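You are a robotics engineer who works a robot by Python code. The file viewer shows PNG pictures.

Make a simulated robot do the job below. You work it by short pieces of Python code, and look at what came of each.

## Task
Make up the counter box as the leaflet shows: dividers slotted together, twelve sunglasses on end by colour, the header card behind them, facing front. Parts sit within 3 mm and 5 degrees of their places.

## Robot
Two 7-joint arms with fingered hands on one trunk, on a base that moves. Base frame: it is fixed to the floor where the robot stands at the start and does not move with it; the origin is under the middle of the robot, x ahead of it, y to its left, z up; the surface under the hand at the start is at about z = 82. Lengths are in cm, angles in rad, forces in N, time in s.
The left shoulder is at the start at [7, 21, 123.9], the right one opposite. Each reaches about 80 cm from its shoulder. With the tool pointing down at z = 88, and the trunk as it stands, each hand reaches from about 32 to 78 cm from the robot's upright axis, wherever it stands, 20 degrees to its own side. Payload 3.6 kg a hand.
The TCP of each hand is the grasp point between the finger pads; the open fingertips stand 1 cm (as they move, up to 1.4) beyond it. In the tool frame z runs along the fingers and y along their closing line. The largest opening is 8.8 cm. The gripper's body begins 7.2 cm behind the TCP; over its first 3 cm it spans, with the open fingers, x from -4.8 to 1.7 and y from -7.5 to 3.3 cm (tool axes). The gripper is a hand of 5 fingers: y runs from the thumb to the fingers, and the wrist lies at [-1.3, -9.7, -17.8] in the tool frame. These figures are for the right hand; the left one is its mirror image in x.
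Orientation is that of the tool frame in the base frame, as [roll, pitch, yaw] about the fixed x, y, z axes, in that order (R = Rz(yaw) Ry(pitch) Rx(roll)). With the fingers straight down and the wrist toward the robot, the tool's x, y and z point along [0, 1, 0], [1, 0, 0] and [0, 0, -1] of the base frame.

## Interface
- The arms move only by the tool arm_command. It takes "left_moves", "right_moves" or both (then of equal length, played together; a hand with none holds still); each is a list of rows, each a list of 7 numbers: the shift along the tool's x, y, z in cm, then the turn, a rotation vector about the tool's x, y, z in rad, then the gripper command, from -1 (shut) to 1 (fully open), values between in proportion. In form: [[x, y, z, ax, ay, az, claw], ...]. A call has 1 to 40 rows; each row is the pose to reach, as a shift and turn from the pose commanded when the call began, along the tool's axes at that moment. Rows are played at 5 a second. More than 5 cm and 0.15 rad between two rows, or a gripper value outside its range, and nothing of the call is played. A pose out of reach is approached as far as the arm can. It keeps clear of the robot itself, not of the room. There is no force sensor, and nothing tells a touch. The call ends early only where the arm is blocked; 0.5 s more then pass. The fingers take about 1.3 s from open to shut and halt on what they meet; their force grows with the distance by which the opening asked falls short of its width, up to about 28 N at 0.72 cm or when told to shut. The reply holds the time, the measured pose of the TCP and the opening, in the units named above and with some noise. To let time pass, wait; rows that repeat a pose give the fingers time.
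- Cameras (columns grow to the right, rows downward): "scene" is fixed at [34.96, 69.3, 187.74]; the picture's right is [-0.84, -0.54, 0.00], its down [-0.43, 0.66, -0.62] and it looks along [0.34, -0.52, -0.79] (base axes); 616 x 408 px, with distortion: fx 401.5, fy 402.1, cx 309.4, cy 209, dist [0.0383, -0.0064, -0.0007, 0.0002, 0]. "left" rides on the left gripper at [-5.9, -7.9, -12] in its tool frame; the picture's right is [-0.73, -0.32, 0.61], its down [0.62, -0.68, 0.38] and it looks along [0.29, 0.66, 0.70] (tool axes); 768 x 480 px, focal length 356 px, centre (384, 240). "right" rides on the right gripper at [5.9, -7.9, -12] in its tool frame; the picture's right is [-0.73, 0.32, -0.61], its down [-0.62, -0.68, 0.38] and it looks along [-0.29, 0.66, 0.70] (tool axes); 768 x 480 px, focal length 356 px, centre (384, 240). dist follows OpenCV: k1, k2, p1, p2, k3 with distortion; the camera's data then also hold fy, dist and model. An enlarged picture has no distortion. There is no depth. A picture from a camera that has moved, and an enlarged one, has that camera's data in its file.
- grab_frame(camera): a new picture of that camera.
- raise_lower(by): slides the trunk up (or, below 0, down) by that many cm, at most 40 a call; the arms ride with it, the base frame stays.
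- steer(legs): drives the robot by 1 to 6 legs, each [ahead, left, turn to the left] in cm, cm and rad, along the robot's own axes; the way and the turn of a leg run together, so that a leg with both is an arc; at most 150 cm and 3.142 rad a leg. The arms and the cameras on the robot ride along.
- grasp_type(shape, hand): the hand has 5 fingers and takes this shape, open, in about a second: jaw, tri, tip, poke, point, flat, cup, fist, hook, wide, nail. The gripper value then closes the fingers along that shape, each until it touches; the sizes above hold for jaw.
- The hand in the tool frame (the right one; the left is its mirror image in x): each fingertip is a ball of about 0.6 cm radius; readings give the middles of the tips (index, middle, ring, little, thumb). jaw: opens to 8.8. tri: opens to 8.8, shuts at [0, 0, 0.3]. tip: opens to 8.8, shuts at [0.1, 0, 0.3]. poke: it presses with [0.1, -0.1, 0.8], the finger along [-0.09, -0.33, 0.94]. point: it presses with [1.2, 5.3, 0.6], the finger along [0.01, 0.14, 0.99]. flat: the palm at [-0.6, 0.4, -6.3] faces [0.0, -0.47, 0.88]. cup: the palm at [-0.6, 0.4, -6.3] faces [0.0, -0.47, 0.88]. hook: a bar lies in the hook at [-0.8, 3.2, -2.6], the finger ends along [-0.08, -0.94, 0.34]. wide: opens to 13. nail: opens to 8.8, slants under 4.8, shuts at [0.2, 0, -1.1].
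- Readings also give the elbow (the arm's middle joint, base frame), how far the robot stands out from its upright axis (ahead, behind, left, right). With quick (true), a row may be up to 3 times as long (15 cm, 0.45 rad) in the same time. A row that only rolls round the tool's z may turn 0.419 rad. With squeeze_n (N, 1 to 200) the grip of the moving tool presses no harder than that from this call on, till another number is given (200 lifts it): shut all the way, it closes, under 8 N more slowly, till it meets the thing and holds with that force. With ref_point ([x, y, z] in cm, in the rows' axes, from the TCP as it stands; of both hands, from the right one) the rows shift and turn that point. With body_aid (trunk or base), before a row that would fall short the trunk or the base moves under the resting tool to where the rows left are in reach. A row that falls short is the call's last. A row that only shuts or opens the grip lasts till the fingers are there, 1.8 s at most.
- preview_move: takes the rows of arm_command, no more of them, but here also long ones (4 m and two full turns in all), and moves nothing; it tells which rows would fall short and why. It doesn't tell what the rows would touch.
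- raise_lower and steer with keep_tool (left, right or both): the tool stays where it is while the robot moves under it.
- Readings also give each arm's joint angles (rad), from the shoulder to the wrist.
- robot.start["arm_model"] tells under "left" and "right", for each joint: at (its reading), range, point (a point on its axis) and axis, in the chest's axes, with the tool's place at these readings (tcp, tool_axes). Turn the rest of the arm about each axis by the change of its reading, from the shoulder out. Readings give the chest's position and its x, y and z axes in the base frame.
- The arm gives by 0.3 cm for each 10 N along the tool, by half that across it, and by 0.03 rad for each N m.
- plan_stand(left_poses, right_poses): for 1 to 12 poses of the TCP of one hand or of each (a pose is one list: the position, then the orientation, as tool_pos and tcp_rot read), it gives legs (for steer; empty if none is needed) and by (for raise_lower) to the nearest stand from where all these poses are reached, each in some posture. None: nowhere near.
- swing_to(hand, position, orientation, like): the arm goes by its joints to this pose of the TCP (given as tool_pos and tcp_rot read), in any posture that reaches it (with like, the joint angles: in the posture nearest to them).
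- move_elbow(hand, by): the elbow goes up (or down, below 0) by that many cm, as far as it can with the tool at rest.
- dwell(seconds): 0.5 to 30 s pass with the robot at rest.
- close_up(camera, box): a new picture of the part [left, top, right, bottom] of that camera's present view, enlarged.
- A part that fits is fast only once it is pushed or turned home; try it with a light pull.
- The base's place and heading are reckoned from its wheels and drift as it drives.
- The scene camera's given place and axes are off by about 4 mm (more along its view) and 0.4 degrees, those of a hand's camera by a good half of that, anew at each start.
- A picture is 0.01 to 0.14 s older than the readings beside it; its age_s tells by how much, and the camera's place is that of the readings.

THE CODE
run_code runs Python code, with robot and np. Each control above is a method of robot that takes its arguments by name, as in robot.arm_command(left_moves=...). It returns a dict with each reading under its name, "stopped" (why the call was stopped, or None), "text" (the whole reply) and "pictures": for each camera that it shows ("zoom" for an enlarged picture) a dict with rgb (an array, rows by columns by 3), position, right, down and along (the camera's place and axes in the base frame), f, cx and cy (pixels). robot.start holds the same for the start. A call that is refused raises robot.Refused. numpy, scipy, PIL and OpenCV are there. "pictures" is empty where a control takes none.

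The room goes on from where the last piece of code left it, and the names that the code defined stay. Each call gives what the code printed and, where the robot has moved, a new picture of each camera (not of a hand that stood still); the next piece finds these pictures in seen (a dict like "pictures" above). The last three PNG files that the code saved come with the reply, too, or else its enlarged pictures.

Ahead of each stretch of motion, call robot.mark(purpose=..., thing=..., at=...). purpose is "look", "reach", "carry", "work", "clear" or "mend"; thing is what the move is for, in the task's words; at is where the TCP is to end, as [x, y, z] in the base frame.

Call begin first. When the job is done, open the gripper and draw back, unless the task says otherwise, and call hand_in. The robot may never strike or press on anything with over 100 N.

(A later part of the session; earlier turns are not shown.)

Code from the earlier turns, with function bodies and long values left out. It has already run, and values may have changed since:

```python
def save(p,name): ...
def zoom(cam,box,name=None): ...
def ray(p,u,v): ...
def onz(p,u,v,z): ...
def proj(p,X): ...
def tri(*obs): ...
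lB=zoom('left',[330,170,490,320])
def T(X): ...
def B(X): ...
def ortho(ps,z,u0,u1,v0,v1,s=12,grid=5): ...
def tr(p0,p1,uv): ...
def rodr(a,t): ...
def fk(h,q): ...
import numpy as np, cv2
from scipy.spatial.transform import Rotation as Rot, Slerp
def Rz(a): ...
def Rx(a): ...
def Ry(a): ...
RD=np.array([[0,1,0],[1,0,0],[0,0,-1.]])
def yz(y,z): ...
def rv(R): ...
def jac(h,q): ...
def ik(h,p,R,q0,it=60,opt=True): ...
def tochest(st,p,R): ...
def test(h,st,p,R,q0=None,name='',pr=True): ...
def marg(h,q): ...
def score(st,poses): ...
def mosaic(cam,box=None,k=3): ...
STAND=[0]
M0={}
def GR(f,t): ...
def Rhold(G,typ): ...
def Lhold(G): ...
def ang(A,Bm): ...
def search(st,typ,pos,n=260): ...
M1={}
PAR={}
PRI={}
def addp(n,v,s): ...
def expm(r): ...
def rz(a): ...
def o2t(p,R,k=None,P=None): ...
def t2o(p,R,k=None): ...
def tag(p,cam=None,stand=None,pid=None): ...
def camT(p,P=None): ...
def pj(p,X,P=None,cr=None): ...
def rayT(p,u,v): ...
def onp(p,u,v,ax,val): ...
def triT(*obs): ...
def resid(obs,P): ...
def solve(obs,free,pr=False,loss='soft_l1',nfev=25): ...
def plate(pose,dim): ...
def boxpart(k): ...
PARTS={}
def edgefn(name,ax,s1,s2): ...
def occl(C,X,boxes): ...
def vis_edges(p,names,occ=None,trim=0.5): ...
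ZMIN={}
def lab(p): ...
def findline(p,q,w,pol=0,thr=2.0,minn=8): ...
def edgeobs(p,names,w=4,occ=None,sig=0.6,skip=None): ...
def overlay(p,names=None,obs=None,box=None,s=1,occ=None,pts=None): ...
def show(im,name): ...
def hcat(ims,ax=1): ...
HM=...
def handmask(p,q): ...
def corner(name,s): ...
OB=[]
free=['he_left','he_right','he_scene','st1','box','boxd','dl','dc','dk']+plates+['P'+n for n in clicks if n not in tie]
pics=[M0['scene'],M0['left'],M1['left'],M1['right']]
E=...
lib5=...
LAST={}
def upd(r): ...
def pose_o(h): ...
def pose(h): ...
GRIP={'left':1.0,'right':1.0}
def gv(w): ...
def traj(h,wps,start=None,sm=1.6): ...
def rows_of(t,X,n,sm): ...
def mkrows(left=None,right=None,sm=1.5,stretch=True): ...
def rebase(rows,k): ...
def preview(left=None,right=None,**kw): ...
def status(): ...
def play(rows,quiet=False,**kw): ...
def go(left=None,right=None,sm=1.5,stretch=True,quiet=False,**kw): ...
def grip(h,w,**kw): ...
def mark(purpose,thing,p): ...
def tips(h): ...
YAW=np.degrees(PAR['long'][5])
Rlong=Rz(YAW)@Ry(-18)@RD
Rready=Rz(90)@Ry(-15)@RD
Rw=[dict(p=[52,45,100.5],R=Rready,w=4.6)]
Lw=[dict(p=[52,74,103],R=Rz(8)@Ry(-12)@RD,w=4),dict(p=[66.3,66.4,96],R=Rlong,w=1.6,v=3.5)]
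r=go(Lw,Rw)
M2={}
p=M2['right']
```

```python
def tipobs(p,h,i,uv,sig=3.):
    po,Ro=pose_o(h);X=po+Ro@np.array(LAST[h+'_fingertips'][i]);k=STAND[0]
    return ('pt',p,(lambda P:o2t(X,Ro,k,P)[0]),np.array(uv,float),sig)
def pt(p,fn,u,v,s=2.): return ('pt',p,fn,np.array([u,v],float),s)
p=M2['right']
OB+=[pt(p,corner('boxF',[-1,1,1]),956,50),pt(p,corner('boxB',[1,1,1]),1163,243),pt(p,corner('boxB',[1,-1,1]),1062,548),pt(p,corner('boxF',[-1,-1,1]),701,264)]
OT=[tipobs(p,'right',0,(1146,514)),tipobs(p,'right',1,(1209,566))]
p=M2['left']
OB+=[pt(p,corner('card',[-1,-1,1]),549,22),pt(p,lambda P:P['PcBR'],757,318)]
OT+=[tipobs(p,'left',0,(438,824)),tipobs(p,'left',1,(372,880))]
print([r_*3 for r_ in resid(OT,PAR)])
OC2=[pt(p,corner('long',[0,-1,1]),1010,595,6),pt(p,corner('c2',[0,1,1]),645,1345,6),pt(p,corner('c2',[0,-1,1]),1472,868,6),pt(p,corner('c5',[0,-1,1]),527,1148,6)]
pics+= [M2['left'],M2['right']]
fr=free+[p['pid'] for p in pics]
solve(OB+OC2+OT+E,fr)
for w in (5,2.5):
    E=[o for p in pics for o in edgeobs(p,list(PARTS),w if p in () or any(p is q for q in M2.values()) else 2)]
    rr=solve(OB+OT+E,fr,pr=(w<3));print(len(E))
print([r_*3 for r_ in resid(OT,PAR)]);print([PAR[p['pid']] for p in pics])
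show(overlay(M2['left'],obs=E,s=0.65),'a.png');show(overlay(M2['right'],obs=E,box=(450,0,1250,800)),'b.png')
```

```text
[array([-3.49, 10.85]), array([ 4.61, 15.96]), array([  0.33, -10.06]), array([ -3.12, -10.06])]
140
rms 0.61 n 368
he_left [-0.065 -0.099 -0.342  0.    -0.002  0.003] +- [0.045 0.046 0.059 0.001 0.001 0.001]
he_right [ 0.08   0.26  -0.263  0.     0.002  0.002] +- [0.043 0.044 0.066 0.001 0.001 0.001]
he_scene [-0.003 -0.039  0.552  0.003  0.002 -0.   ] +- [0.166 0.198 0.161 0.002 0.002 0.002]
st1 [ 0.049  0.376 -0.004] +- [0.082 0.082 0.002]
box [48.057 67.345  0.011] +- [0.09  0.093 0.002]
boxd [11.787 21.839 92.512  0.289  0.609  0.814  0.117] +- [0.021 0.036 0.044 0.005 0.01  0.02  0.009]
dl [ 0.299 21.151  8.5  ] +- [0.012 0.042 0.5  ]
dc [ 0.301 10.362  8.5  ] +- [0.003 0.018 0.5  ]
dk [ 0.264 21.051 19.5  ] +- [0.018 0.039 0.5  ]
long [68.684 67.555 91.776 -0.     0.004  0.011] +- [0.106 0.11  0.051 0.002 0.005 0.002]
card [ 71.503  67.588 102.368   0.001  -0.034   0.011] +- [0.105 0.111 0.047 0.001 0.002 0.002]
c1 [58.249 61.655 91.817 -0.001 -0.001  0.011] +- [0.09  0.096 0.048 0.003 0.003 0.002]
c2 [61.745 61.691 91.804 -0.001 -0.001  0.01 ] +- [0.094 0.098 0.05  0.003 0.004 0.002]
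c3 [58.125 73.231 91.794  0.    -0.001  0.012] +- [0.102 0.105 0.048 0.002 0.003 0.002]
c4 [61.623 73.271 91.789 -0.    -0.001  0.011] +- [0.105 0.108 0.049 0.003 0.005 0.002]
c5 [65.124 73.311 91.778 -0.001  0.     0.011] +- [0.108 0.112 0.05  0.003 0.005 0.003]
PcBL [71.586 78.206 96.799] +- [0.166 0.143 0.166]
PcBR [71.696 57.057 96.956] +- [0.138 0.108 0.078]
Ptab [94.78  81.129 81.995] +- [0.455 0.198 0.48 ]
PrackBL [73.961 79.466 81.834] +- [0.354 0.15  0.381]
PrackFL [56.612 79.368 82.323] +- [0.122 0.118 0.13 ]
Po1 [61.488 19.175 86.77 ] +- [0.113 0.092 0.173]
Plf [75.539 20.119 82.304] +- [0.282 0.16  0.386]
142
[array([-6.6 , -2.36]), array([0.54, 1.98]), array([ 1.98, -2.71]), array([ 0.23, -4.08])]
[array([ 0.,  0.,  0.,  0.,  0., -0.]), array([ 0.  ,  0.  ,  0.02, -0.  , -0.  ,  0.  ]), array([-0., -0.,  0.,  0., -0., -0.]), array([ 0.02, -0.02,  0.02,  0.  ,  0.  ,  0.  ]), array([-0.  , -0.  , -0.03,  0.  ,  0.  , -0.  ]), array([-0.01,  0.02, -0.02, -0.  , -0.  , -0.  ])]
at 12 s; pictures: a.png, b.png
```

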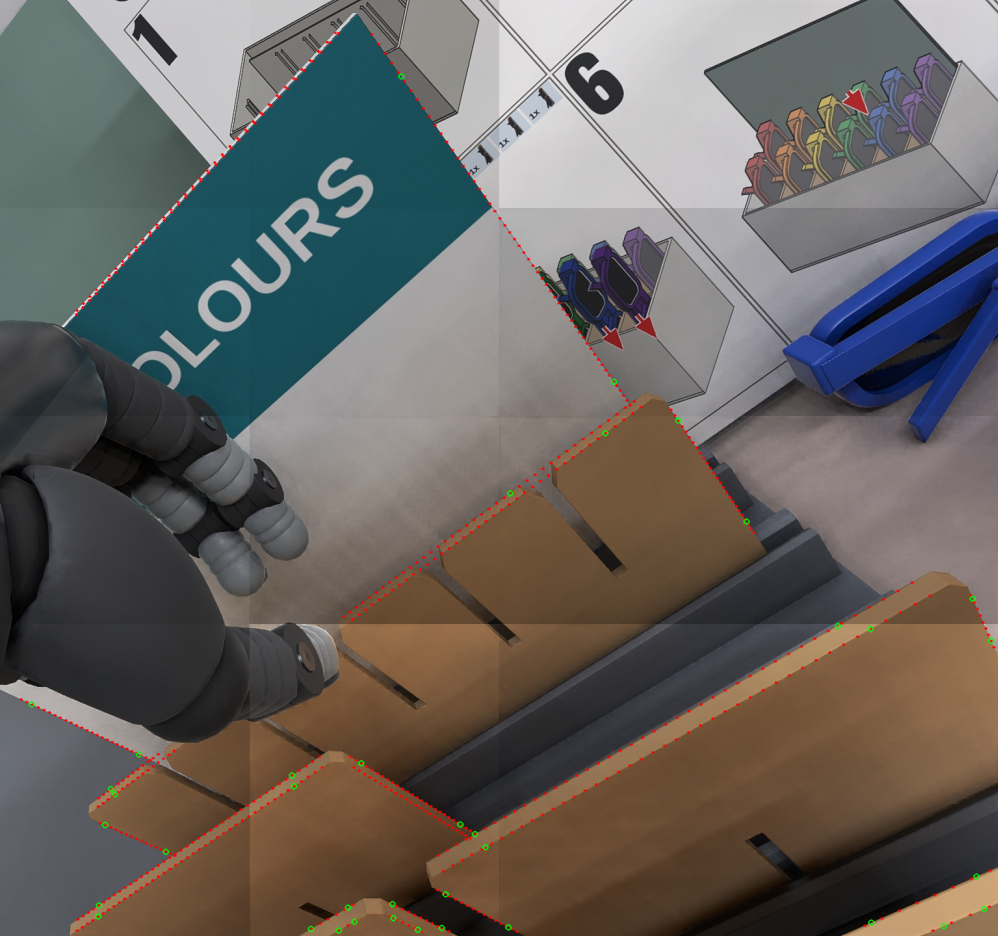

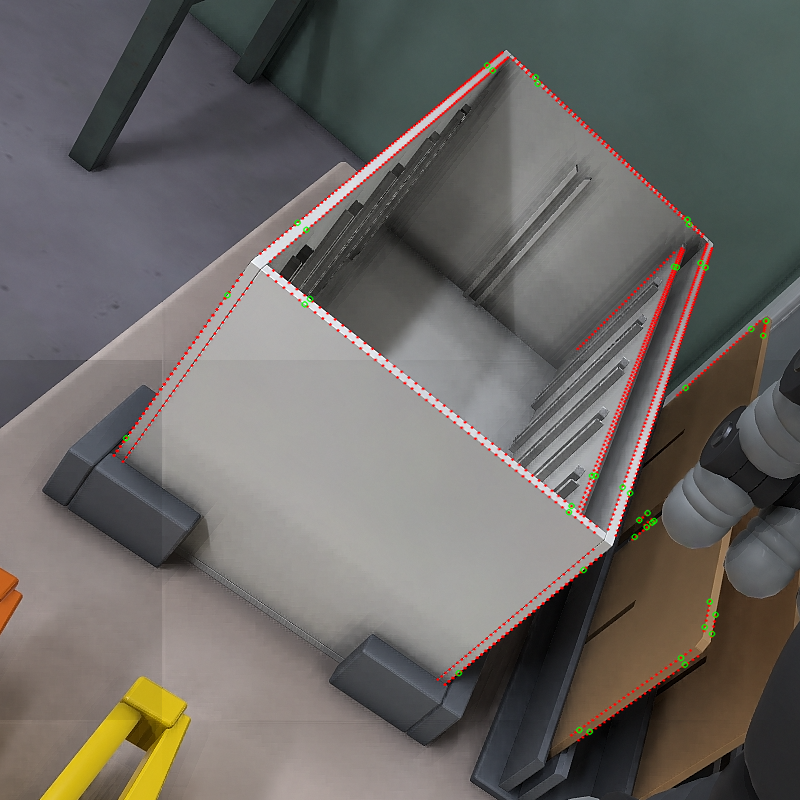

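```python
def ontool(p,h,u,v,ax,val):
    o,d=rayT(p,u,v);pp,R=pose(h);o=R.T@(o-pp);d=R.T@d;return o+d*(val-o[ax])/d[ax]
p=M2['left']
for n,(u,v),x in [('PIP',(320,650),-1.45),('DIP',(412,738),-1.35),('knuckle',(100,505),-1.5),('thumbIP',(468,1010),-0.7)]: print(n,ontool(p,'left',u,v,0,x))
def bx(X):  # table -> box coords (origin box centre, z abs)
    u,v,a=PAR['box'];return (np.array(X,float)-[u,v,0])@rz(a)
def xb(X):
    u,v,a=PAR['box'];return np.array(X,float)@rz(a).T+[u,v,0]
def onpart(p,name,u,v,ax,val):
    R,c,h=PARTS[name](PAR);o,d=rayT(p,u,v);o=R.T@(o-c);d=R.T@d;X=o+d*(val-o[ax])/d[ax];X[2]-=h[2];return X
def onbox(p,u,v,ax,val):
    o,d=rayT(p,u,v);o2=bx(o);d=bx(o+d)-o2;return o2+d*(val-o2[ax])/d[ax]
for uv in [(947,890),(967,877),(787,996),(802,986),(643,1092),(655,1084),(855,717),(857,750),(836,762),(808,755),(1001,612),(1022,617)]: print('long',uv,onpart(p,'long',*uv,0,-0.15))
for uv in [(1147,1291),(1174,1280),(1436,897),(1480,903)]: print('c2',uv,onpart(p,'c2',*uv,0,-0.15))
zr=tag(zoom('right',[270,100,398,180]),'right',1,M2['right']['pid']);zr['hm']='half';save(zr,'a.png')
zr2=tag(zoom('right',[270,160,398,240]),'right',1,M2['right']['pid']);zr2['hm']='half';save(zr2,'b.png')
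show(overlay(M1['right'],names=[],box=(0,520,450,1140),s=1.6),'c.png')
```

```text
PIP [-1.45  2.82 -2.67]
DIP [-1.35  2.15 -0.74]
knuckle [-1.5   2.71 -6.63]
thumbIP [-0.7  -2.31 -1.34]
long (947, 890) [-0.15 -6.98 -4.69]
long (967, 877) [-0.15 -7.4  -4.69]
long (787, 996) [-0.15 -3.42 -4.69]
long (802, 986) [-0.15 -3.77 -4.69]
long (643, 1092) [-0.15  0.14 -4.71]
long (655, 1084) [-0.15 -0.17 -4.71]
long (855, 717) [-0.15 -7.71  0.09]
long (857, 750) [-0.15 -7.4  -0.53]
long (836, 762) [-0.15 -7.02 -0.47]
long (808, 755) [-0.15 -6.76  0.03]
long (1001, 612) [ -0.15 -10.36   0.04]
long (1022, 617) [ -0.15 -10.56  -0.3 ]
c2 (1147, 1291) [-0.15  0.15 -4.6 ]
c2 (1174, 1280) [-0.15 -0.21 -4.66]
c2 (1436, 897) [-0.15 -4.8   0.25]
c2 (1480, 903) [-0.15 -5.12 -0.24]
at 12 s; pictures: a.png, b.png, c.png
```

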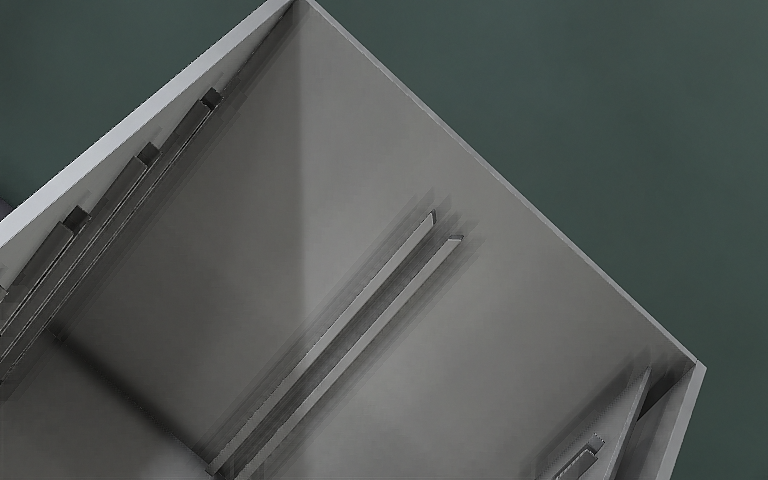

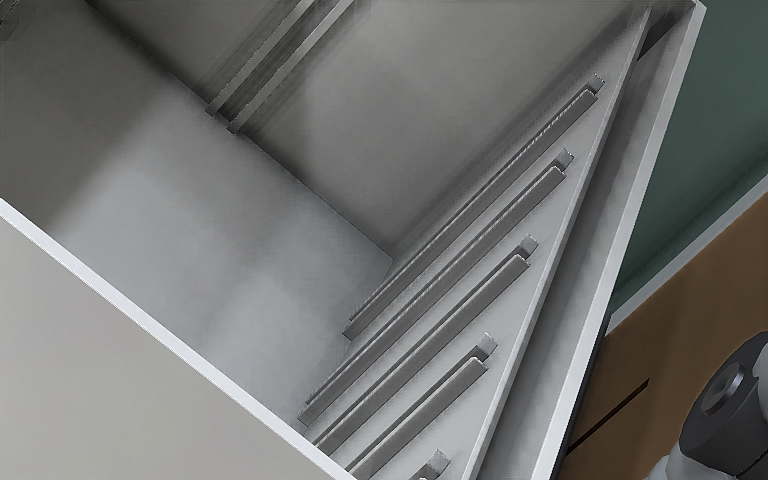

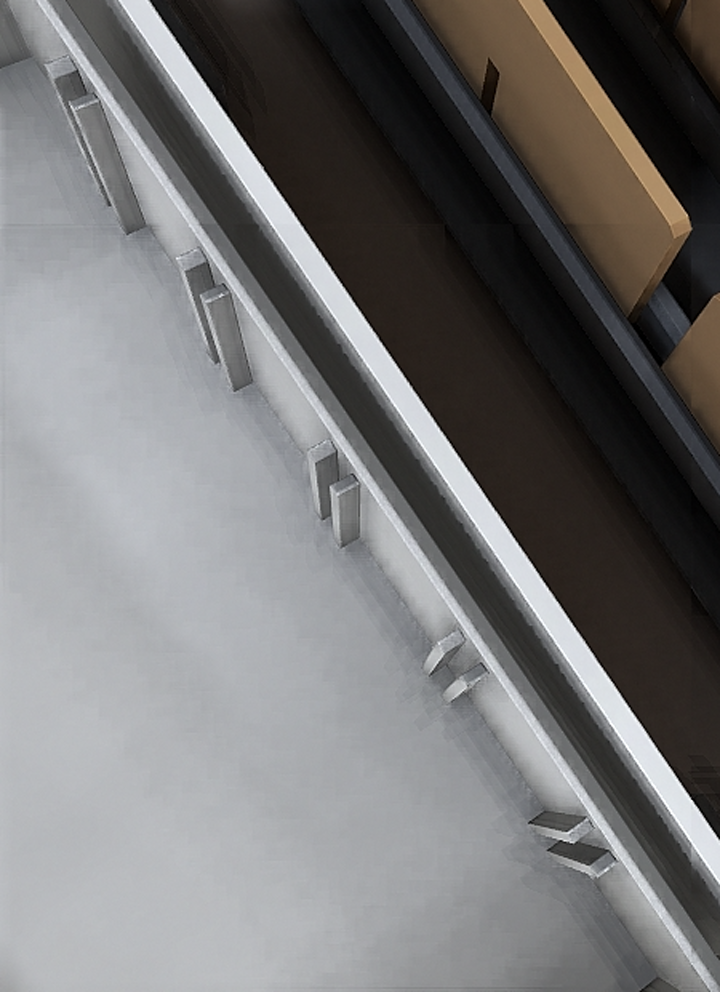

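```python
for uv in [(433,211),(435,225),(448,238),(463,238)]: print('top',onbox(zr,*uv,1,10.33))
for uv in [(205,108),(214,115),(227,127),(236,133)]: print('bot',onbox(zr2,*uv,1,10.33))
print('corner',onbox(zr2,393,258,1,10.63))
p=M1['right']
for uv in [(46,66),(70,102),(176,259),(200,296),(307,452),(330,488),(433,648),(458,680),(567,833),(588,866)]: print('back rib',onbox(p,uv[0]/1.6,uv[1]/1.6+520,0,4.4))
p=M0['scene']
print([onp(p,u,v,2,82.3) for u,v in [(457,1064),(852,800)]])
print(triT((M0['scene'],457,1064),(M2['right'],43+450,495))[0] if 0 else '')
print(triT((M0['scene'],853,799),(M2['right'],43+450,494),(lB,570,396)))
```

```text
top [-0.76 10.33 91.09]
top [-0.53 10.33 90.88]
top [-0.15 10.33 90.87]
top [ 0.08 10.33 91.1 ]
bot [-0.8  10.33 82.4 ]
bot [-0.54 10.33 82.41]
bot [-0.14 10.33 82.39]
bot [ 0.11 10.33 82.42]
corner [ 4.86 10.63 82.37]
back rib [ 4.4   6.12 95.41]
back rib [ 4.4   5.57 95.32]
back rib [ 4.4   3.04 95.15]
back rib [ 4.4   2.48 94.92]
back rib [ 4.4  -0.14 95.06]
back rib [ 4.4  -0.7  94.77]
back rib [ 4.4  -3.32 93.62]
back rib [ 4.4  -3.91 94.24]
back rib [ 4.4  -6.51 95.13]
back rib [ 4.4  -7.08 94.86]
[array([41.27, 79.05, 82.3 ]), array([41.57, 55.49, 82.3 ])]

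(array([41.51, 55.43, 82.13]), [0.13, 0.03, 0.14])
at 12 s; pictures: none, as the robot has not moved
```

```python
PAR['ztab'][:]=82.15
for n in('dl','dc'): PAR[n][2]=9.3; PRI[n][0][2]=9.3
PAR['dk'][2]=19.9;PRI['dk'][0][2]=19.9
YAW=np.degrees(0.011)
Rlong=Rz(YAW)@Ry(-22)@RD
r=go([dict(p=[68.55,66.15,93.2],R=Rlong,w=1.3,v=2),dict(p=[68.66,66.15,90.8],v=1.2)],sm=1.2)
print(tips('left'))
z=tag(zoom('left',[300,180,500,380],'a.png'),'left'); save(zoom('scene',[170,225,260,290]),'b.png')
```

```text
t 13.3
left [68.7  66.17 90.8 ] y [0.928, 0.014, 0.371] z [0.371, 0.003, -0.928] w 1.3 q [0.913, -0.127, -1.428, 0.672, -0.105, -0.459, 1.293]
right [ 51.9   44.61 100.54] y [0.004, 0.965, 0.262] z [0.002, 0.262, -0.965] w 4.57 q [1.168, 1.405, -1.761, 1.957, 2.36, -0.457, -1.398]
[[69.97 65.49 90.98]
 [69.82 66.87 90.98]
 [66.42 68.26 94.92]
 [66.13 69.18 95.39]
 [67.7  66.14 90.07]]
at 13 s; pictures: scene, left, a.png, b.png
```

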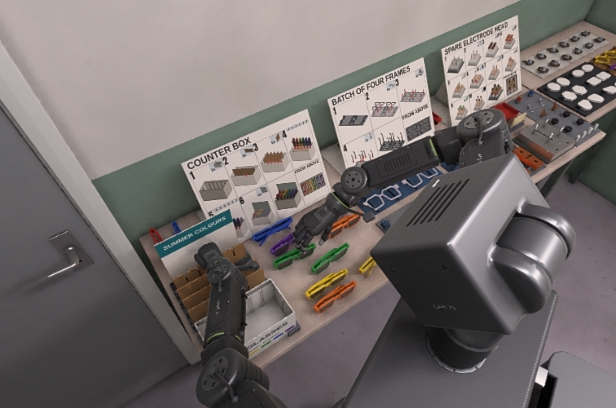

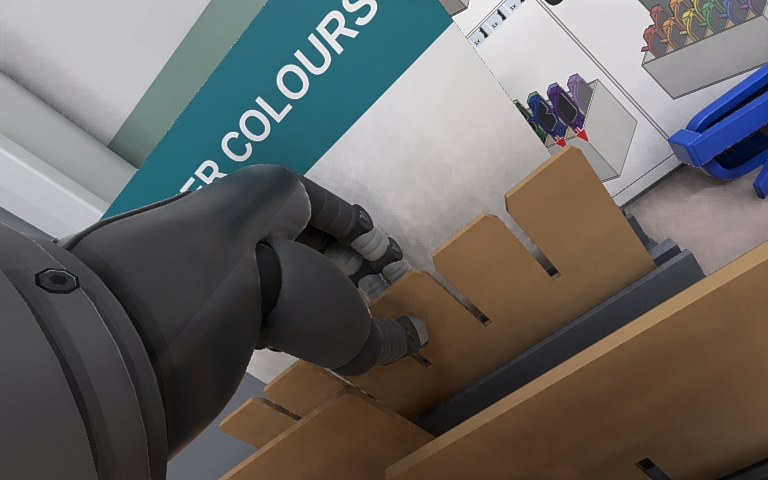

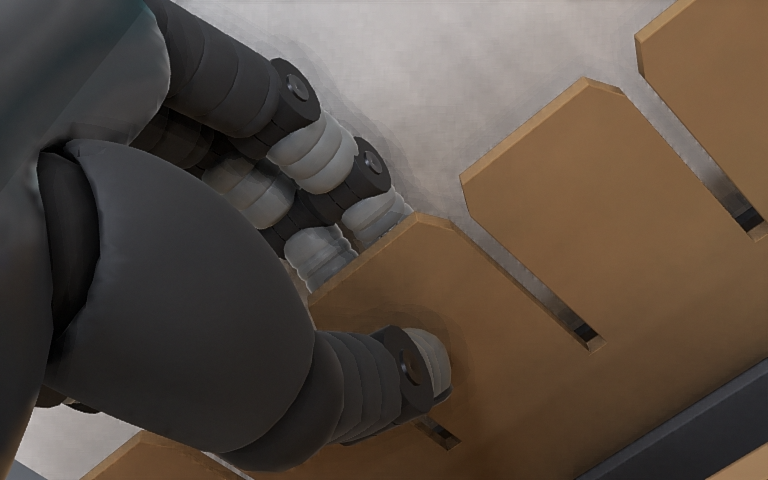

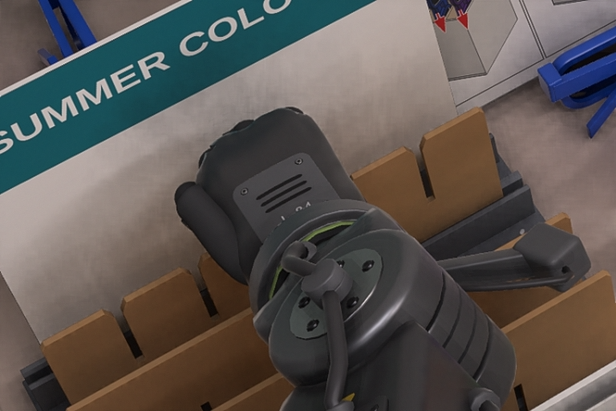

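```python
r=grip('left',0,squeeze_n=12); print(tips('left'))
def snap(cam,box=None,k=3,hm=None):
    p=tag(mosaic(cam,box,k))
    if cam!='scene': w=LAST[cam+'_width'];p['hm']=hm or('shut' if w<2.6 else 'half' if w<6.5 else 'open')
    return p
ps=snap('scene',[150,205,270,290],5); pl=snap('left',[256,0,768,480],2)
show(overlay(ps,['card','long']),'a.png');show(overlay(pl,['card','long']),'b.png')
```

```text
t 14.6
left [68.68 66.15 90.79] y [0.929, 0.013, 0.371] z [0.371, 0.002, -0.929] w 0.01 q [0.913, -0.127, -1.428, 0.674, -0.103, -0.461, 1.292]
right [ 51.89  44.62 100.53] y [0.004, 0.965, 0.262] z [0.002, 0.262, -0.965] w 4.57 q [1.168, 1.405, -1.759, 1.957, 2.361, -0.457, -1.4]
[[69.36 65.47 90.77]
 [69.39 66.88 90.74]
 [66.25 68.3  95.1 ]
 [65.9  69.1  95.51]
 [68.3  66.12 90.45]]
at 15 s; pictures: scene, left, a.png, b.png
```

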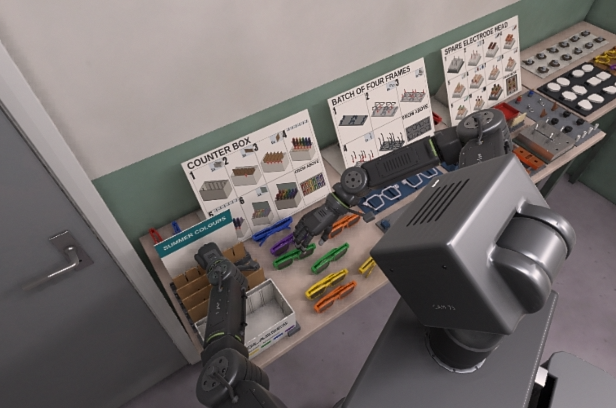

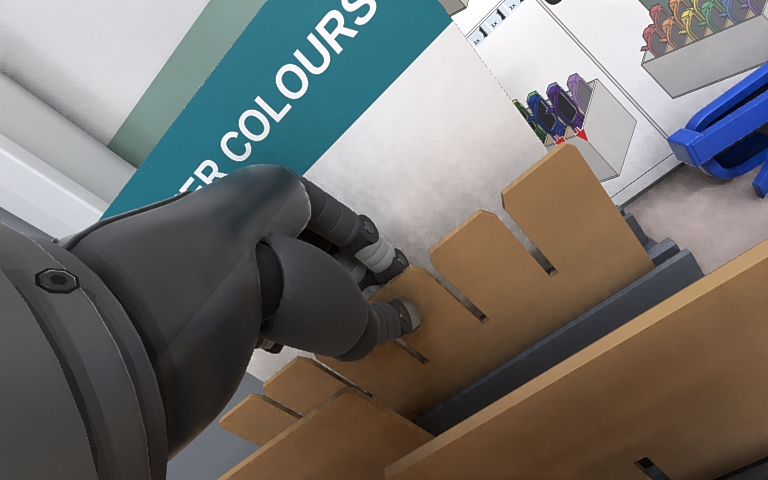

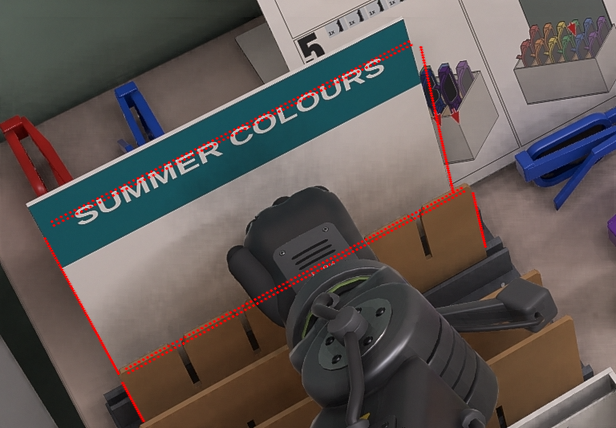

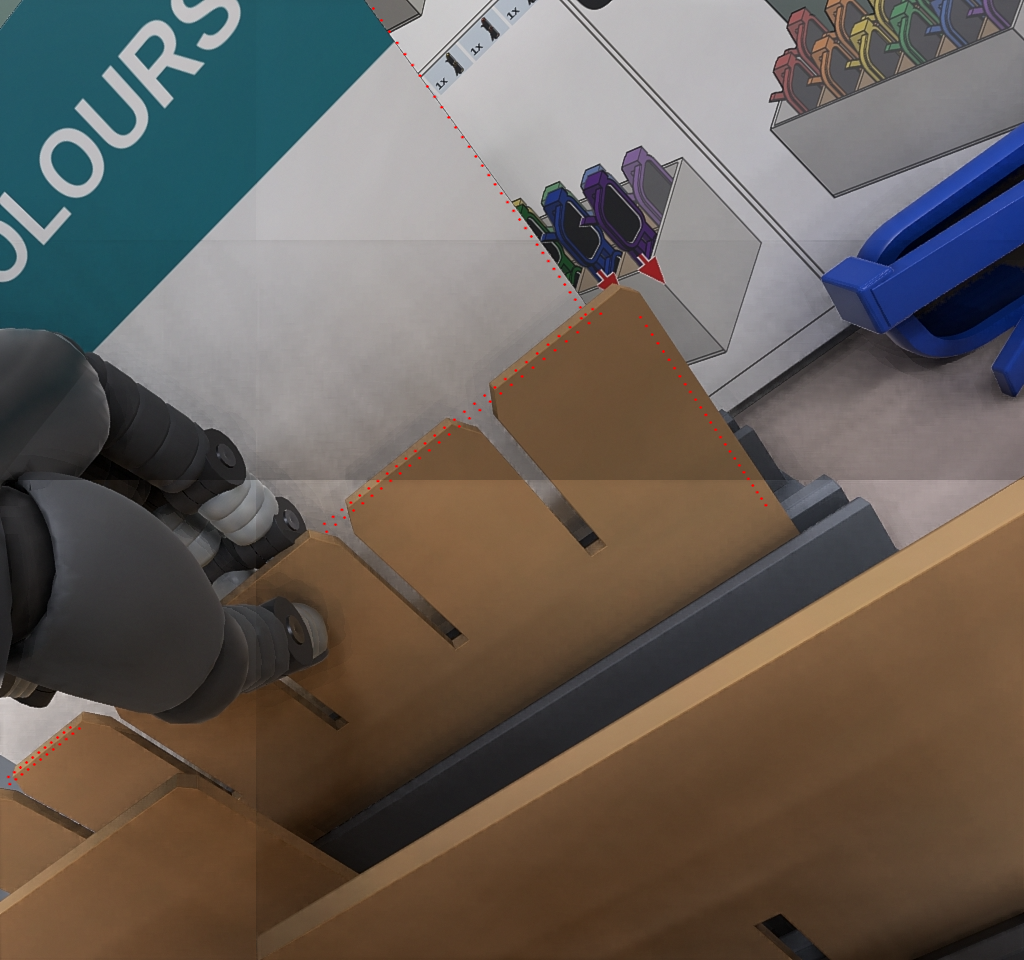

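```python
tgt=xb([-0.34,-1.4,102.3])
mark('carry','long divider',[tgt[0],tgt[1],90.7])
Lw=[dict(p=[68.66,66.15,94.2],v=1.5),dict(p=[67.4,66.1,102.8],v=3.2),dict(p=[58,66,103.2],v=3.6),dict(p=tgt,v=3)]
r=go(Lw); print(tips('left'))
```

```text
t 17.9
left [ 47.7   66.03 102.23] y [0.928, 0.012, 0.371] z [0.371, 0.0, -0.928] w 0.0 q [0.845, 0.487, -1.508, 2.1, -0.098, -1.272, 1.302]
right [ 51.89  44.62 100.54] y [0.004, 0.965, 0.262] z [0.002, 0.262, -0.965] w 4.57 q [1.166, 1.403, -1.759, 1.951, 2.365, -0.461, -1.403]
[[ 48.26  65.26 102.17]
 [ 48.23  66.6  102.1 ]
 [ 45.26  68.13 107.26]
 [ 45.02  69.09 107.57]
 [ 47.3   65.92 101.87]]
at 18 s; pictures: scene, left
```

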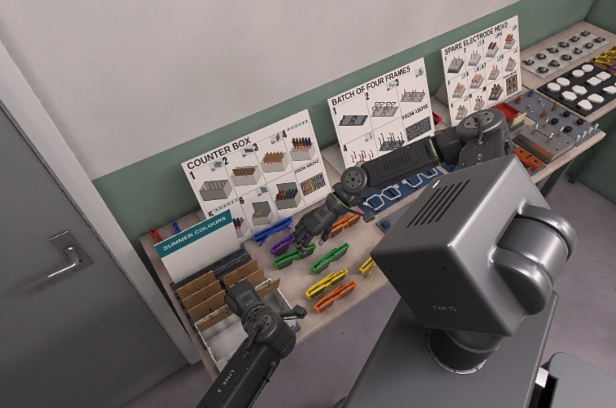

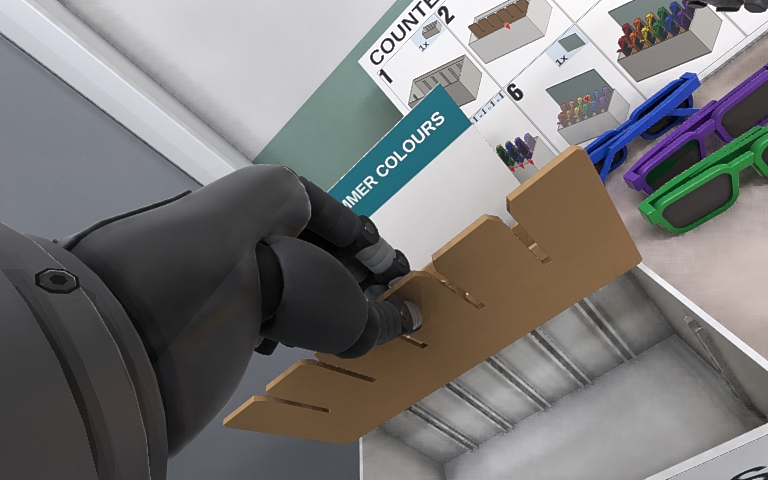

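```python
def setpose(name,p,R):
    a=np.arctan2(R[1,0],R[0,0]);
    for i in range(5):
        r_=rv(rz(a).T@R);a+=r_[2]
    v=np.r_[p,rv(rz(a).T@R)[:2],a];addp(name,v,[1,1,1,.1,.1,.1])
def getpose(name):
    q=PAR[name];return q[:3].copy(),rz(q[5])@expm(np.array([q[3],q[4],0]))
RP=np.array([[0,1,0],[1,0,0],[0,0,-1.]])  # plate axes in the tool frame
pl=snap('left',[200,100,768,480],2.5);pr=snap('right',[200,0,440,290],3);ps=snap('scene',[175,260,310,385],5)
p_,R_=pose('left');setpose('long',p_+R_@[1.4,0,-1.0],R_@RP)
ZMIN['long']=0
BOXN=['box'+k for k in 'FBLRI']
show(overlay(pl,['long']+BOXN,s=0.7),'a.png');show(hcat([overlay(pr,['long']+BOXN),overlay(ps,['long']+BOXN)]),'b.png')
```

```text
at 18 s; pictures: a.png, b.png
```

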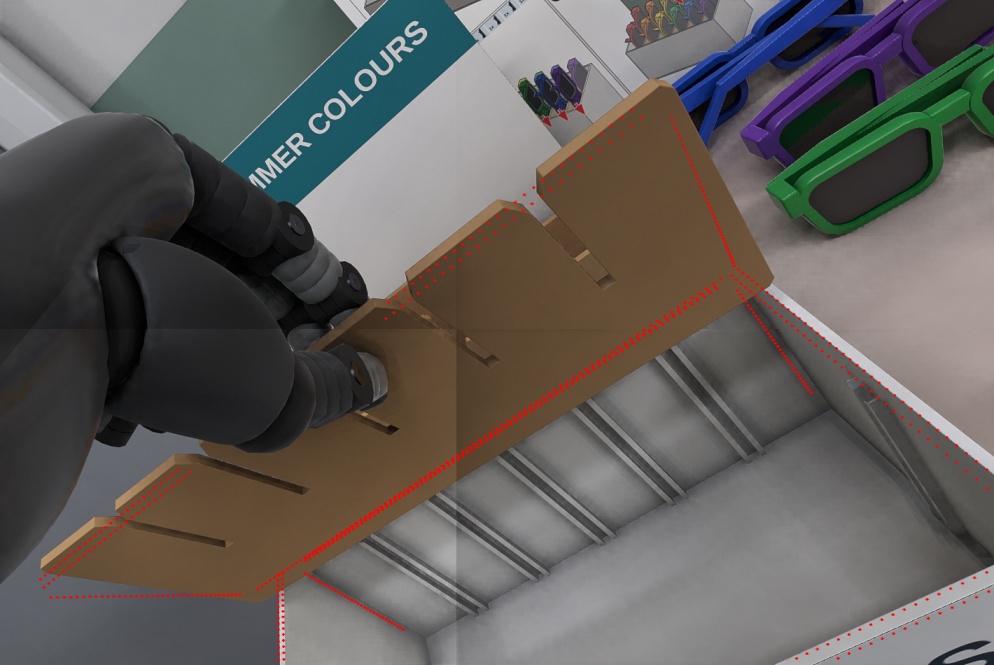

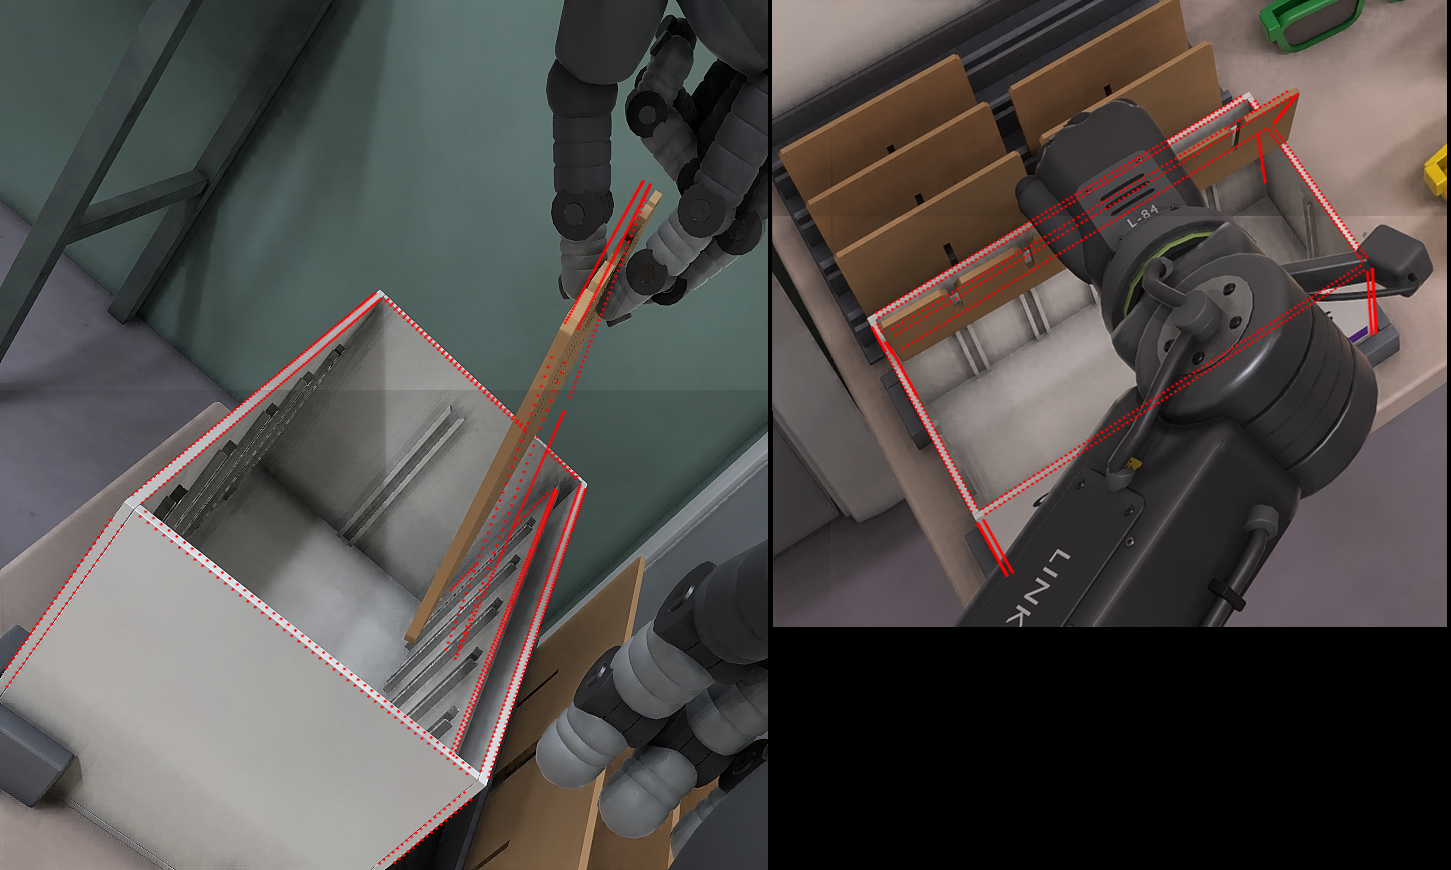

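```python
NV=[0]
DIM={'long':'dl','card':'dk',**{'c%d'%i:'dc' for i in range(1,6)}};CUR={n:n for n in DIM}
def newpose(name,p,R):
    NV[0]+=1;n='%s@%d'%(name,NV[0]);setpose(n,p,R);PARTS[name]=plate(n,DIM[name]);CUR[name]=n;return n
hp=getpose('long');addp('long',[68.684,67.555,91.776,0,0.004,0.011],[1,1,1,.01,.04,.03])
n=newpose('long',*hp)
k=1/0.7
oc=[pt(pl,corner('long',[0,-1,1]),665*k,75*k,8),pt(pl,corner('long',[0,-1,-1]),776*k,283*k,6),pt(pl,corner('long',[0,1,1]),38*k,566*k,8),pt(pl,corner('long',[0,1,-1]),256*k,602*k,8),
pt(pr,corner('long',[0,-1,1]),569,326,6),pt(pr,corner('long',[0,-1,-1]),410,643,4),pt(pr,corner('long',[0,1,1]),659,191,4),
pt(ps,corner('long',[0,-1,1]),1298-772,90,3),pt(ps,corner('long',[0,1,1]),878-772,320,3)]
solve(oc,[n,'dl']);print(PAR[n],PAR['dl'])
ZMIN['boxI']=86
En=edgeobs(pl,BOXN,14)+edgeobs(pr,BOXN,4)+edgeobs(ps,BOXN,2)
pics+=[pl,pr,ps]
fr=free+[p['pid'] for p in pics]+[n]
solve(OB+OT+E+En+oc,fr)
for w in (6,2.5):
    En=[o for p in (pl,pr,ps) for o in edgeobs(p,BOXN+['long'],w if p is not ps else 2)]
    solve(OB+OT+E+En,fr,pr=w<3)
print([PAR[p['pid']].round(3).tolist() for p in pics])
show(overlay(pl,['long']+BOXN,En,s=0.7),'a.png');show(hcat([overlay(pr,['long']+BOXN,En),overlay(ps,['long']+BOXN,En)]),'b.png')
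```

```text
[ 47.61  67.24 103.32  -0.01  -0.25  -0.02] [ 0.3  21.2   9.18]
rms 0.59 n 450
he_left [-0.075 -0.003 -0.402 -0.002 -0.003  0.001] +- [0.041 0.047 0.052 0.001 0.001 0.001]
he_right [ 0.077  0.304 -0.361  0.002  0.     0.001] +- [0.039 0.039 0.059 0.001 0.001 0.001]
he_scene [ 0.138 -0.227  0.333  0.001  0.    -0.002] +- [0.142 0.148 0.139 0.001 0.001 0.002]
st1 [-0.01   0.503 -0.005] +- [0.074 0.074 0.002]
box [47.893 67.446  0.013] +- [0.083 0.084 0.002]
boxd [11.797 21.884 92.528  0.284  0.612  0.816  0.117] +- [0.017 0.029 0.043 0.004 0.009 0.02  0.008]
dl [ 0.296 21.213  9.437] +- [0.007 0.031 0.035]
dc [ 0.301 10.378  9.3  ] +- [0.003 0.016 0.5  ]
dk [ 0.264 21.083 19.9  ] +- [0.018 0.033 0.5  ]
long [68.571 67.706 91.74  -0.001  0.002  0.012] +- [0.093 0.1   0.048 0.002 0.005 0.002]
card [ 71.384  67.738 102.372   0.     -0.033   0.012] +- [0.092 0.102 0.049 0.001 0.002 0.002]
c1 [58.107 61.767 91.826 -0.    -0.002  0.013] +- [0.08  0.088 0.048 0.003 0.003 0.002]
c2 [61.616 61.816 91.783 -0.001 -0.001  0.011] +- [0.083 0.091 0.05  0.003 0.004 0.002]
c3 [57.965 73.36  91.799  0.001 -0.001  0.013] +- [0.092 0.094 0.048 0.002 0.003 0.002]
c4 [61.471 73.41  91.779  0.001 -0.002  0.013] +- [0.094 0.098 0.048 0.003 0.005 0.002]
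c5 [64.983 73.459 91.758  0.    -0.001  0.013] +- [0.096 0.101 0.048 0.003 0.005 0.003]
PcBL [71.441 78.368 96.806] +- [0.159 0.134 0.167]
PcBR [71.591 57.19  96.946] +- [0.129 0.102 0.079]
Ptab [94.684 81.363 81.924] +- [0.449 0.189 0.482]
PrackBL [73.706 79.637 81.915] +- [0.344 0.139 0.377]
PrackFL [56.435 79.5   82.334] +- [0.114 0.107 0.129]
Po1 [61.411 19.278 86.78 ] +- [0.109 0.086 0.171]
Plf [75.49  20.225 82.211] +- [0.278 0.16  0.385]
long@1 [ 47.372  67.48  103.345  -0.014  -0.261  -0.018] +- [0.084 0.087 0.048 0.001 0.001 0.002]
[[-0.0, 0.0, -0.0, -0.0, -0.0, -0.0], [0.0, -0.003, 0.018, -0.001, -0.001, 0.0], [0.011, -0.004, -0.017, 0.0, 0.001, -0.0], [0.024, -0.022, 0.019, 0.001, 0.001, 0.0], [0.012, -0.059, -0.032, 0.001, 0.0, -0.0], [-0.011, 0.007, -0.014, -0.0, -0.0, 0.0], [-0.025, 0.066, 0.023, -0.001, -0.001, 0.0], [-0.006, 0.012, -0.011, -0.0, -0.001, 0.0], [0.0, -0.0, 0.0, 0.0, 0.0, 0.0]]
at 18 s; pictures: a.png, b.png
```

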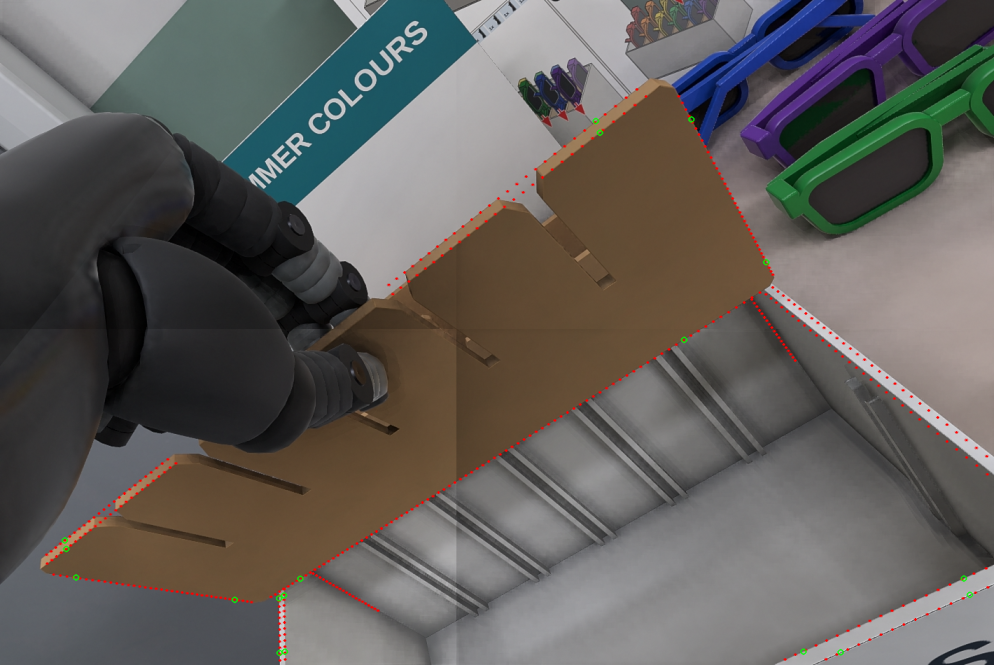

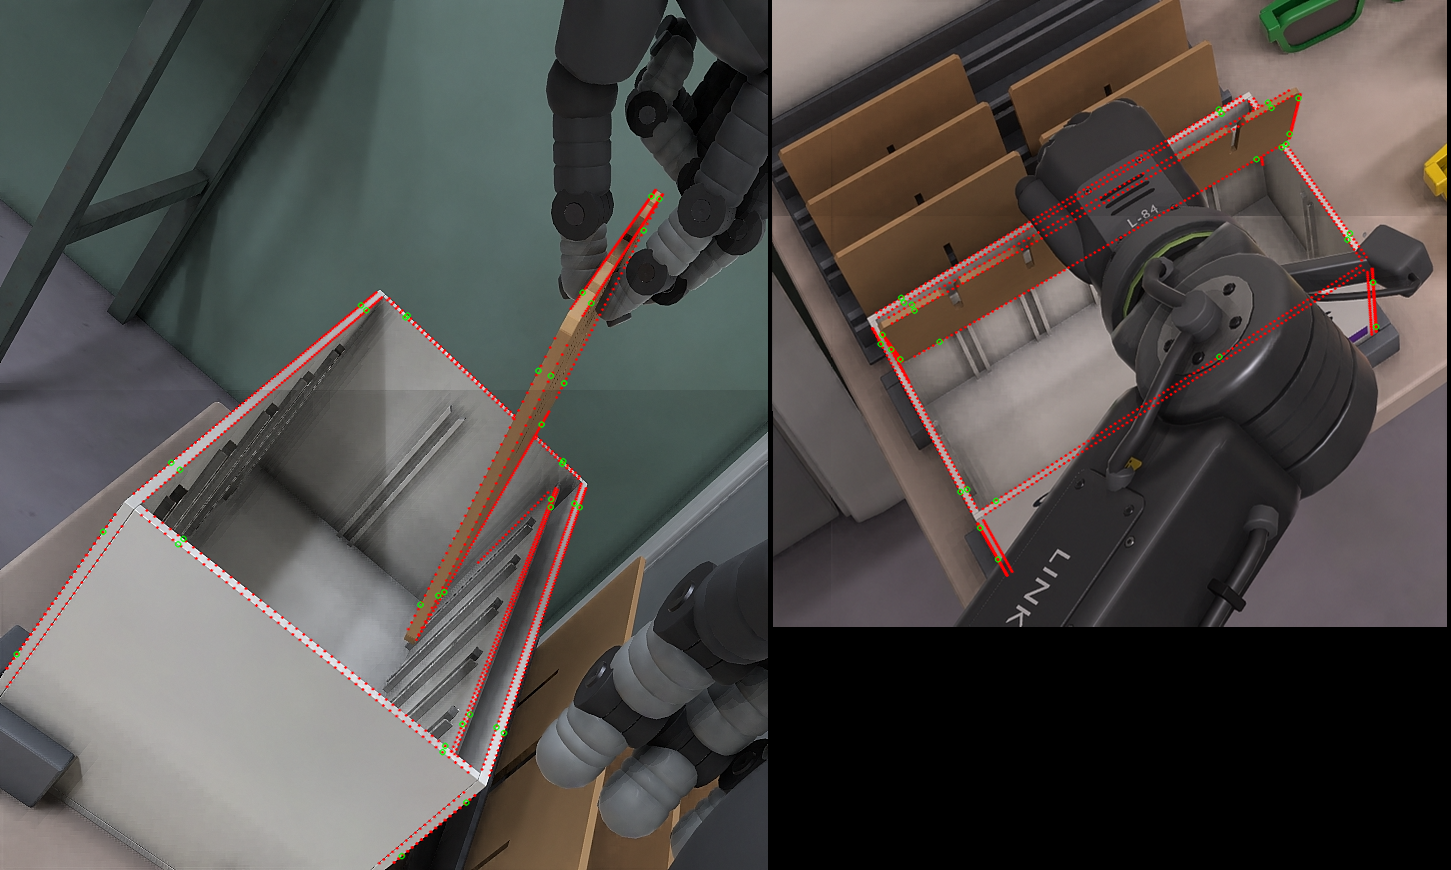

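```python
for p in pics:
    if p['cam']!='scene': PRI[p['pid']]=(np.zeros(6),np.array([.08]*3+[.002]*3))
oc=[pt(pl,corner('boxF',[-1,1,1]),0,0,1e6)]
for e in vis_edges(pl,BOXN):
    print(e[:6],len(e[8]),e[8][0].round(),e[8][-1].round(),[None if (r_:=findline(pl,e[8],10,s_)) is None else (r_[0].round().tolist(),r_[1]) for s_ in (1,-1)])
show(overlay(pl,BOXN,En,box=(1050,380,1420,950),s=1.6),'a.png')
```

```text
('boxF', 1, -1, 1, np.True_, np.True_) 43 [1411.  838.] [1180.  941.] [([[1386.0, 849.0], [1201.0, 931.0]], 43), ([[1386.0, 850.0], [1202.0, 933.0]], 43)]
('boxF', 1, 1, 1, np.False_, np.True_) 55 [1408.  811.] [1121.  941.] [None, ([[1377.0, 826.0], [1148.0, 930.0]], 55)]
('boxL', 0, -1, 1, np.True_, np.True_) 37 [407. 941.] [405. 841.] [([[399.0, 931.0], [398.0, 853.0]], 36), ([[407.0, 930.0], [405.0, 850.0]], 37)]
('boxL', 0, 1, 1, np.False_, np.True_) 36 [399. 943.] [398. 845.] [([[399.0, 932.0], [398.0, 854.0]], 36), ([[407.0, 932.0], [405.0, 854.0]], 36)]
('boxR', 0, -1, 1, np.False_, np.True_) 89 [1409.  651.] [1101.  408.] [None, ([[1370.0, 614.0], [1125.0, 423.0]], 89)]
('boxR', 0, 1, 1, np.True_, np.True_) 93 [1410.  677.] [1089.  416.] [([[1368.0, 637.0], [1114.0, 432.0]], 93), None]
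('boxI', 2, -1, -1, np.True_, np.False_) 56 [1136.  514.] [1072.  426.] [([[1134.0, 503.0], [1089.0, 439.0]], 36), ([[1131.0, 504.0], [1076.0, 431.0]], 31)]
('boxI', 2, -1, 1, np.True_, np.False_) 63 [539. 872.] [444. 817.] [([[532.0, 866.0], [467.0, 828.0]], 46), ([[531.0, 869.0], [449.0, 819.0]], 31)]
at 18 s; pictures: a.png
```

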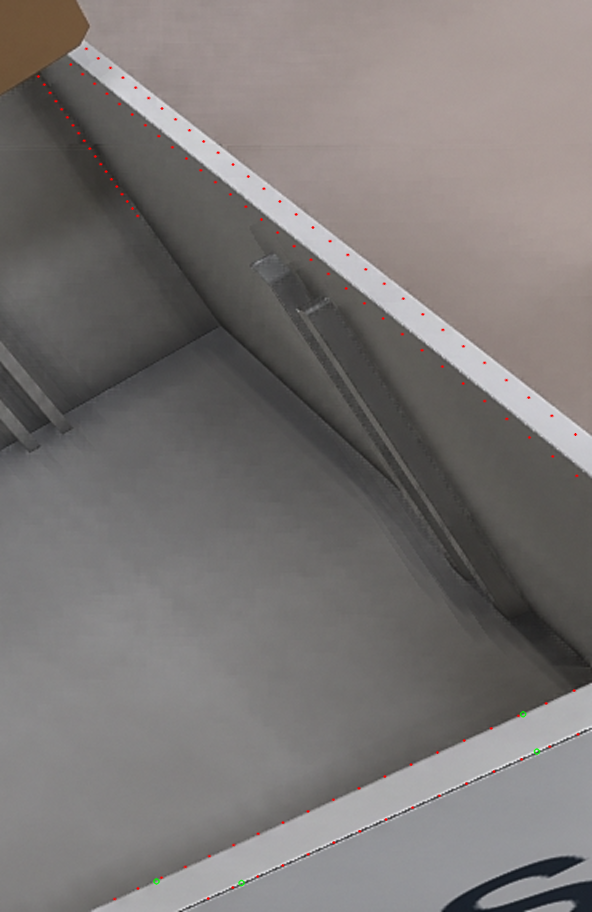

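```python
En=edgeobs(pl,BOXN,10)+edgeobs(pl,['long'],3)+edgeobs(pr,BOXN+['long'],3)+edgeobs(ps,BOXN+['long'],2)
solve(En,[pl['pid'],pr['pid'],n],loss=None)
En=[o for p in (pl,pr,ps) for o in edgeobs(p,BOXN+['long'],3 if p is not ps else 2)]
solve(OB+OT+E+En,fr,pr=True)
print([PAR[p['pid']].round(3).tolist() for p in pics])
EALL=E+En
rr=resid(En,PAR);print([(o[1]['cam'],o[2].info,x.round(1).tolist()) for o,x in zip(En,rr) if abs(x).max()>1.8])
```

```text
rms 0.46 n 454
he_left [-0.08  -0.002 -0.28   0.001 -0.003  0.002] +- [0.065 0.062 0.084 0.002 0.001 0.001]
he_right [ 0.069  0.304 -0.336 -0.001  0.001  0.001] +- [0.057 0.058 0.087 0.002 0.001 0.001]
he_scene [-0.099 -0.071  0.331  0.003  0.001 -0.002] +- [0.18  0.169 0.205 0.001 0.002 0.002]
st1 [ 0.07   0.632 -0.003] +- [0.112 0.11  0.002]
box [48.061 67.575  0.013] +- [0.118 0.122 0.002]
boxd [11.802 21.885 92.508  0.284  0.613  0.816  0.117] +- [0.024 0.042 0.05  0.004 0.009 0.021 0.008]
dl [ 0.298 21.185  9.421] +- [0.007 0.044 0.038]
dc [ 0.301 10.38   9.3  ] +- [0.003 0.022 0.5  ]
dk [ 0.266 21.082 19.9  ] +- [0.018 0.045 0.5  ]
long [68.718 67.826 91.783 -0.001  0.002  0.012] +- [0.132 0.134 0.055 0.002 0.005 0.003]
card [ 71.539  67.867 102.391   0.     -0.034   0.012] +- [0.133 0.136 0.053 0.001 0.002 0.002]
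c1 [58.279 61.893 91.813 -0.001 -0.001  0.013] +- [0.116 0.122 0.054 0.003 0.003 0.002]
c2 [61.782 61.941 91.799 -0.001 -0.002  0.012] +- [0.119 0.124 0.056 0.003 0.004 0.003]
c3 [58.135 73.491 91.79   0.    -0.001  0.013] +- [0.131 0.132 0.054 0.002 0.003 0.002]
c4 [61.638 73.537 91.786 -0.    -0.002  0.013] +- [0.133 0.134 0.054 0.003 0.005 0.003]
c5 [65.144 73.584 91.777 -0.001 -0.001  0.013] +- [0.137 0.137 0.055 0.003 0.005 0.003]
PcBL [71.599 78.492 96.821] +- [0.19  0.166 0.168]
PcBR [71.741 57.32  96.981] +- [0.156 0.131 0.082]
Ptab [94.85 81.47 81.95] +- [0.466 0.218 0.483]
PrackBL [73.922 79.766 81.904] +- [0.363 0.172 0.381]
PrackFL [56.609 79.629 82.327] +- [0.15  0.145 0.135]
Po1 [61.558 19.462 86.792] +- [0.141 0.095 0.204]
Plf [75.817 20.157 81.918] +- [0.282 0.16  0.392]
long@1 [ 47.548  67.65  103.265  -0.013  -0.262  -0.018] +- [0.119 0.123 0.055 0.002 0.001 0.002]
[[0.0, -0.0, -0.0, 0.0, 0.0, -0.0], [-0.026, -0.03, 0.101, -0.001, -0.002, -0.0], [0.023, -0.017, -0.05, 0.001, 0.0, -0.0], [0.071, -0.069, 0.045, 0.002, 0.001, 0.001], [0.017, -0.107, -0.124, 0.001, 0.001, -0.0], [-0.017, 0.003, -0.04, 0.0, 0.0, 0.0], [-0.027, 0.153, 0.028, -0.001, 0.0, 0.001], [-0.007, 0.016, -0.037, 0.0, -0.0, 0.0], [-0.0, -0.0, 0.0, -0.0, -0.0, 0.0]]
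[]
at 18 s; pictures: none, as the robot has not moved
```

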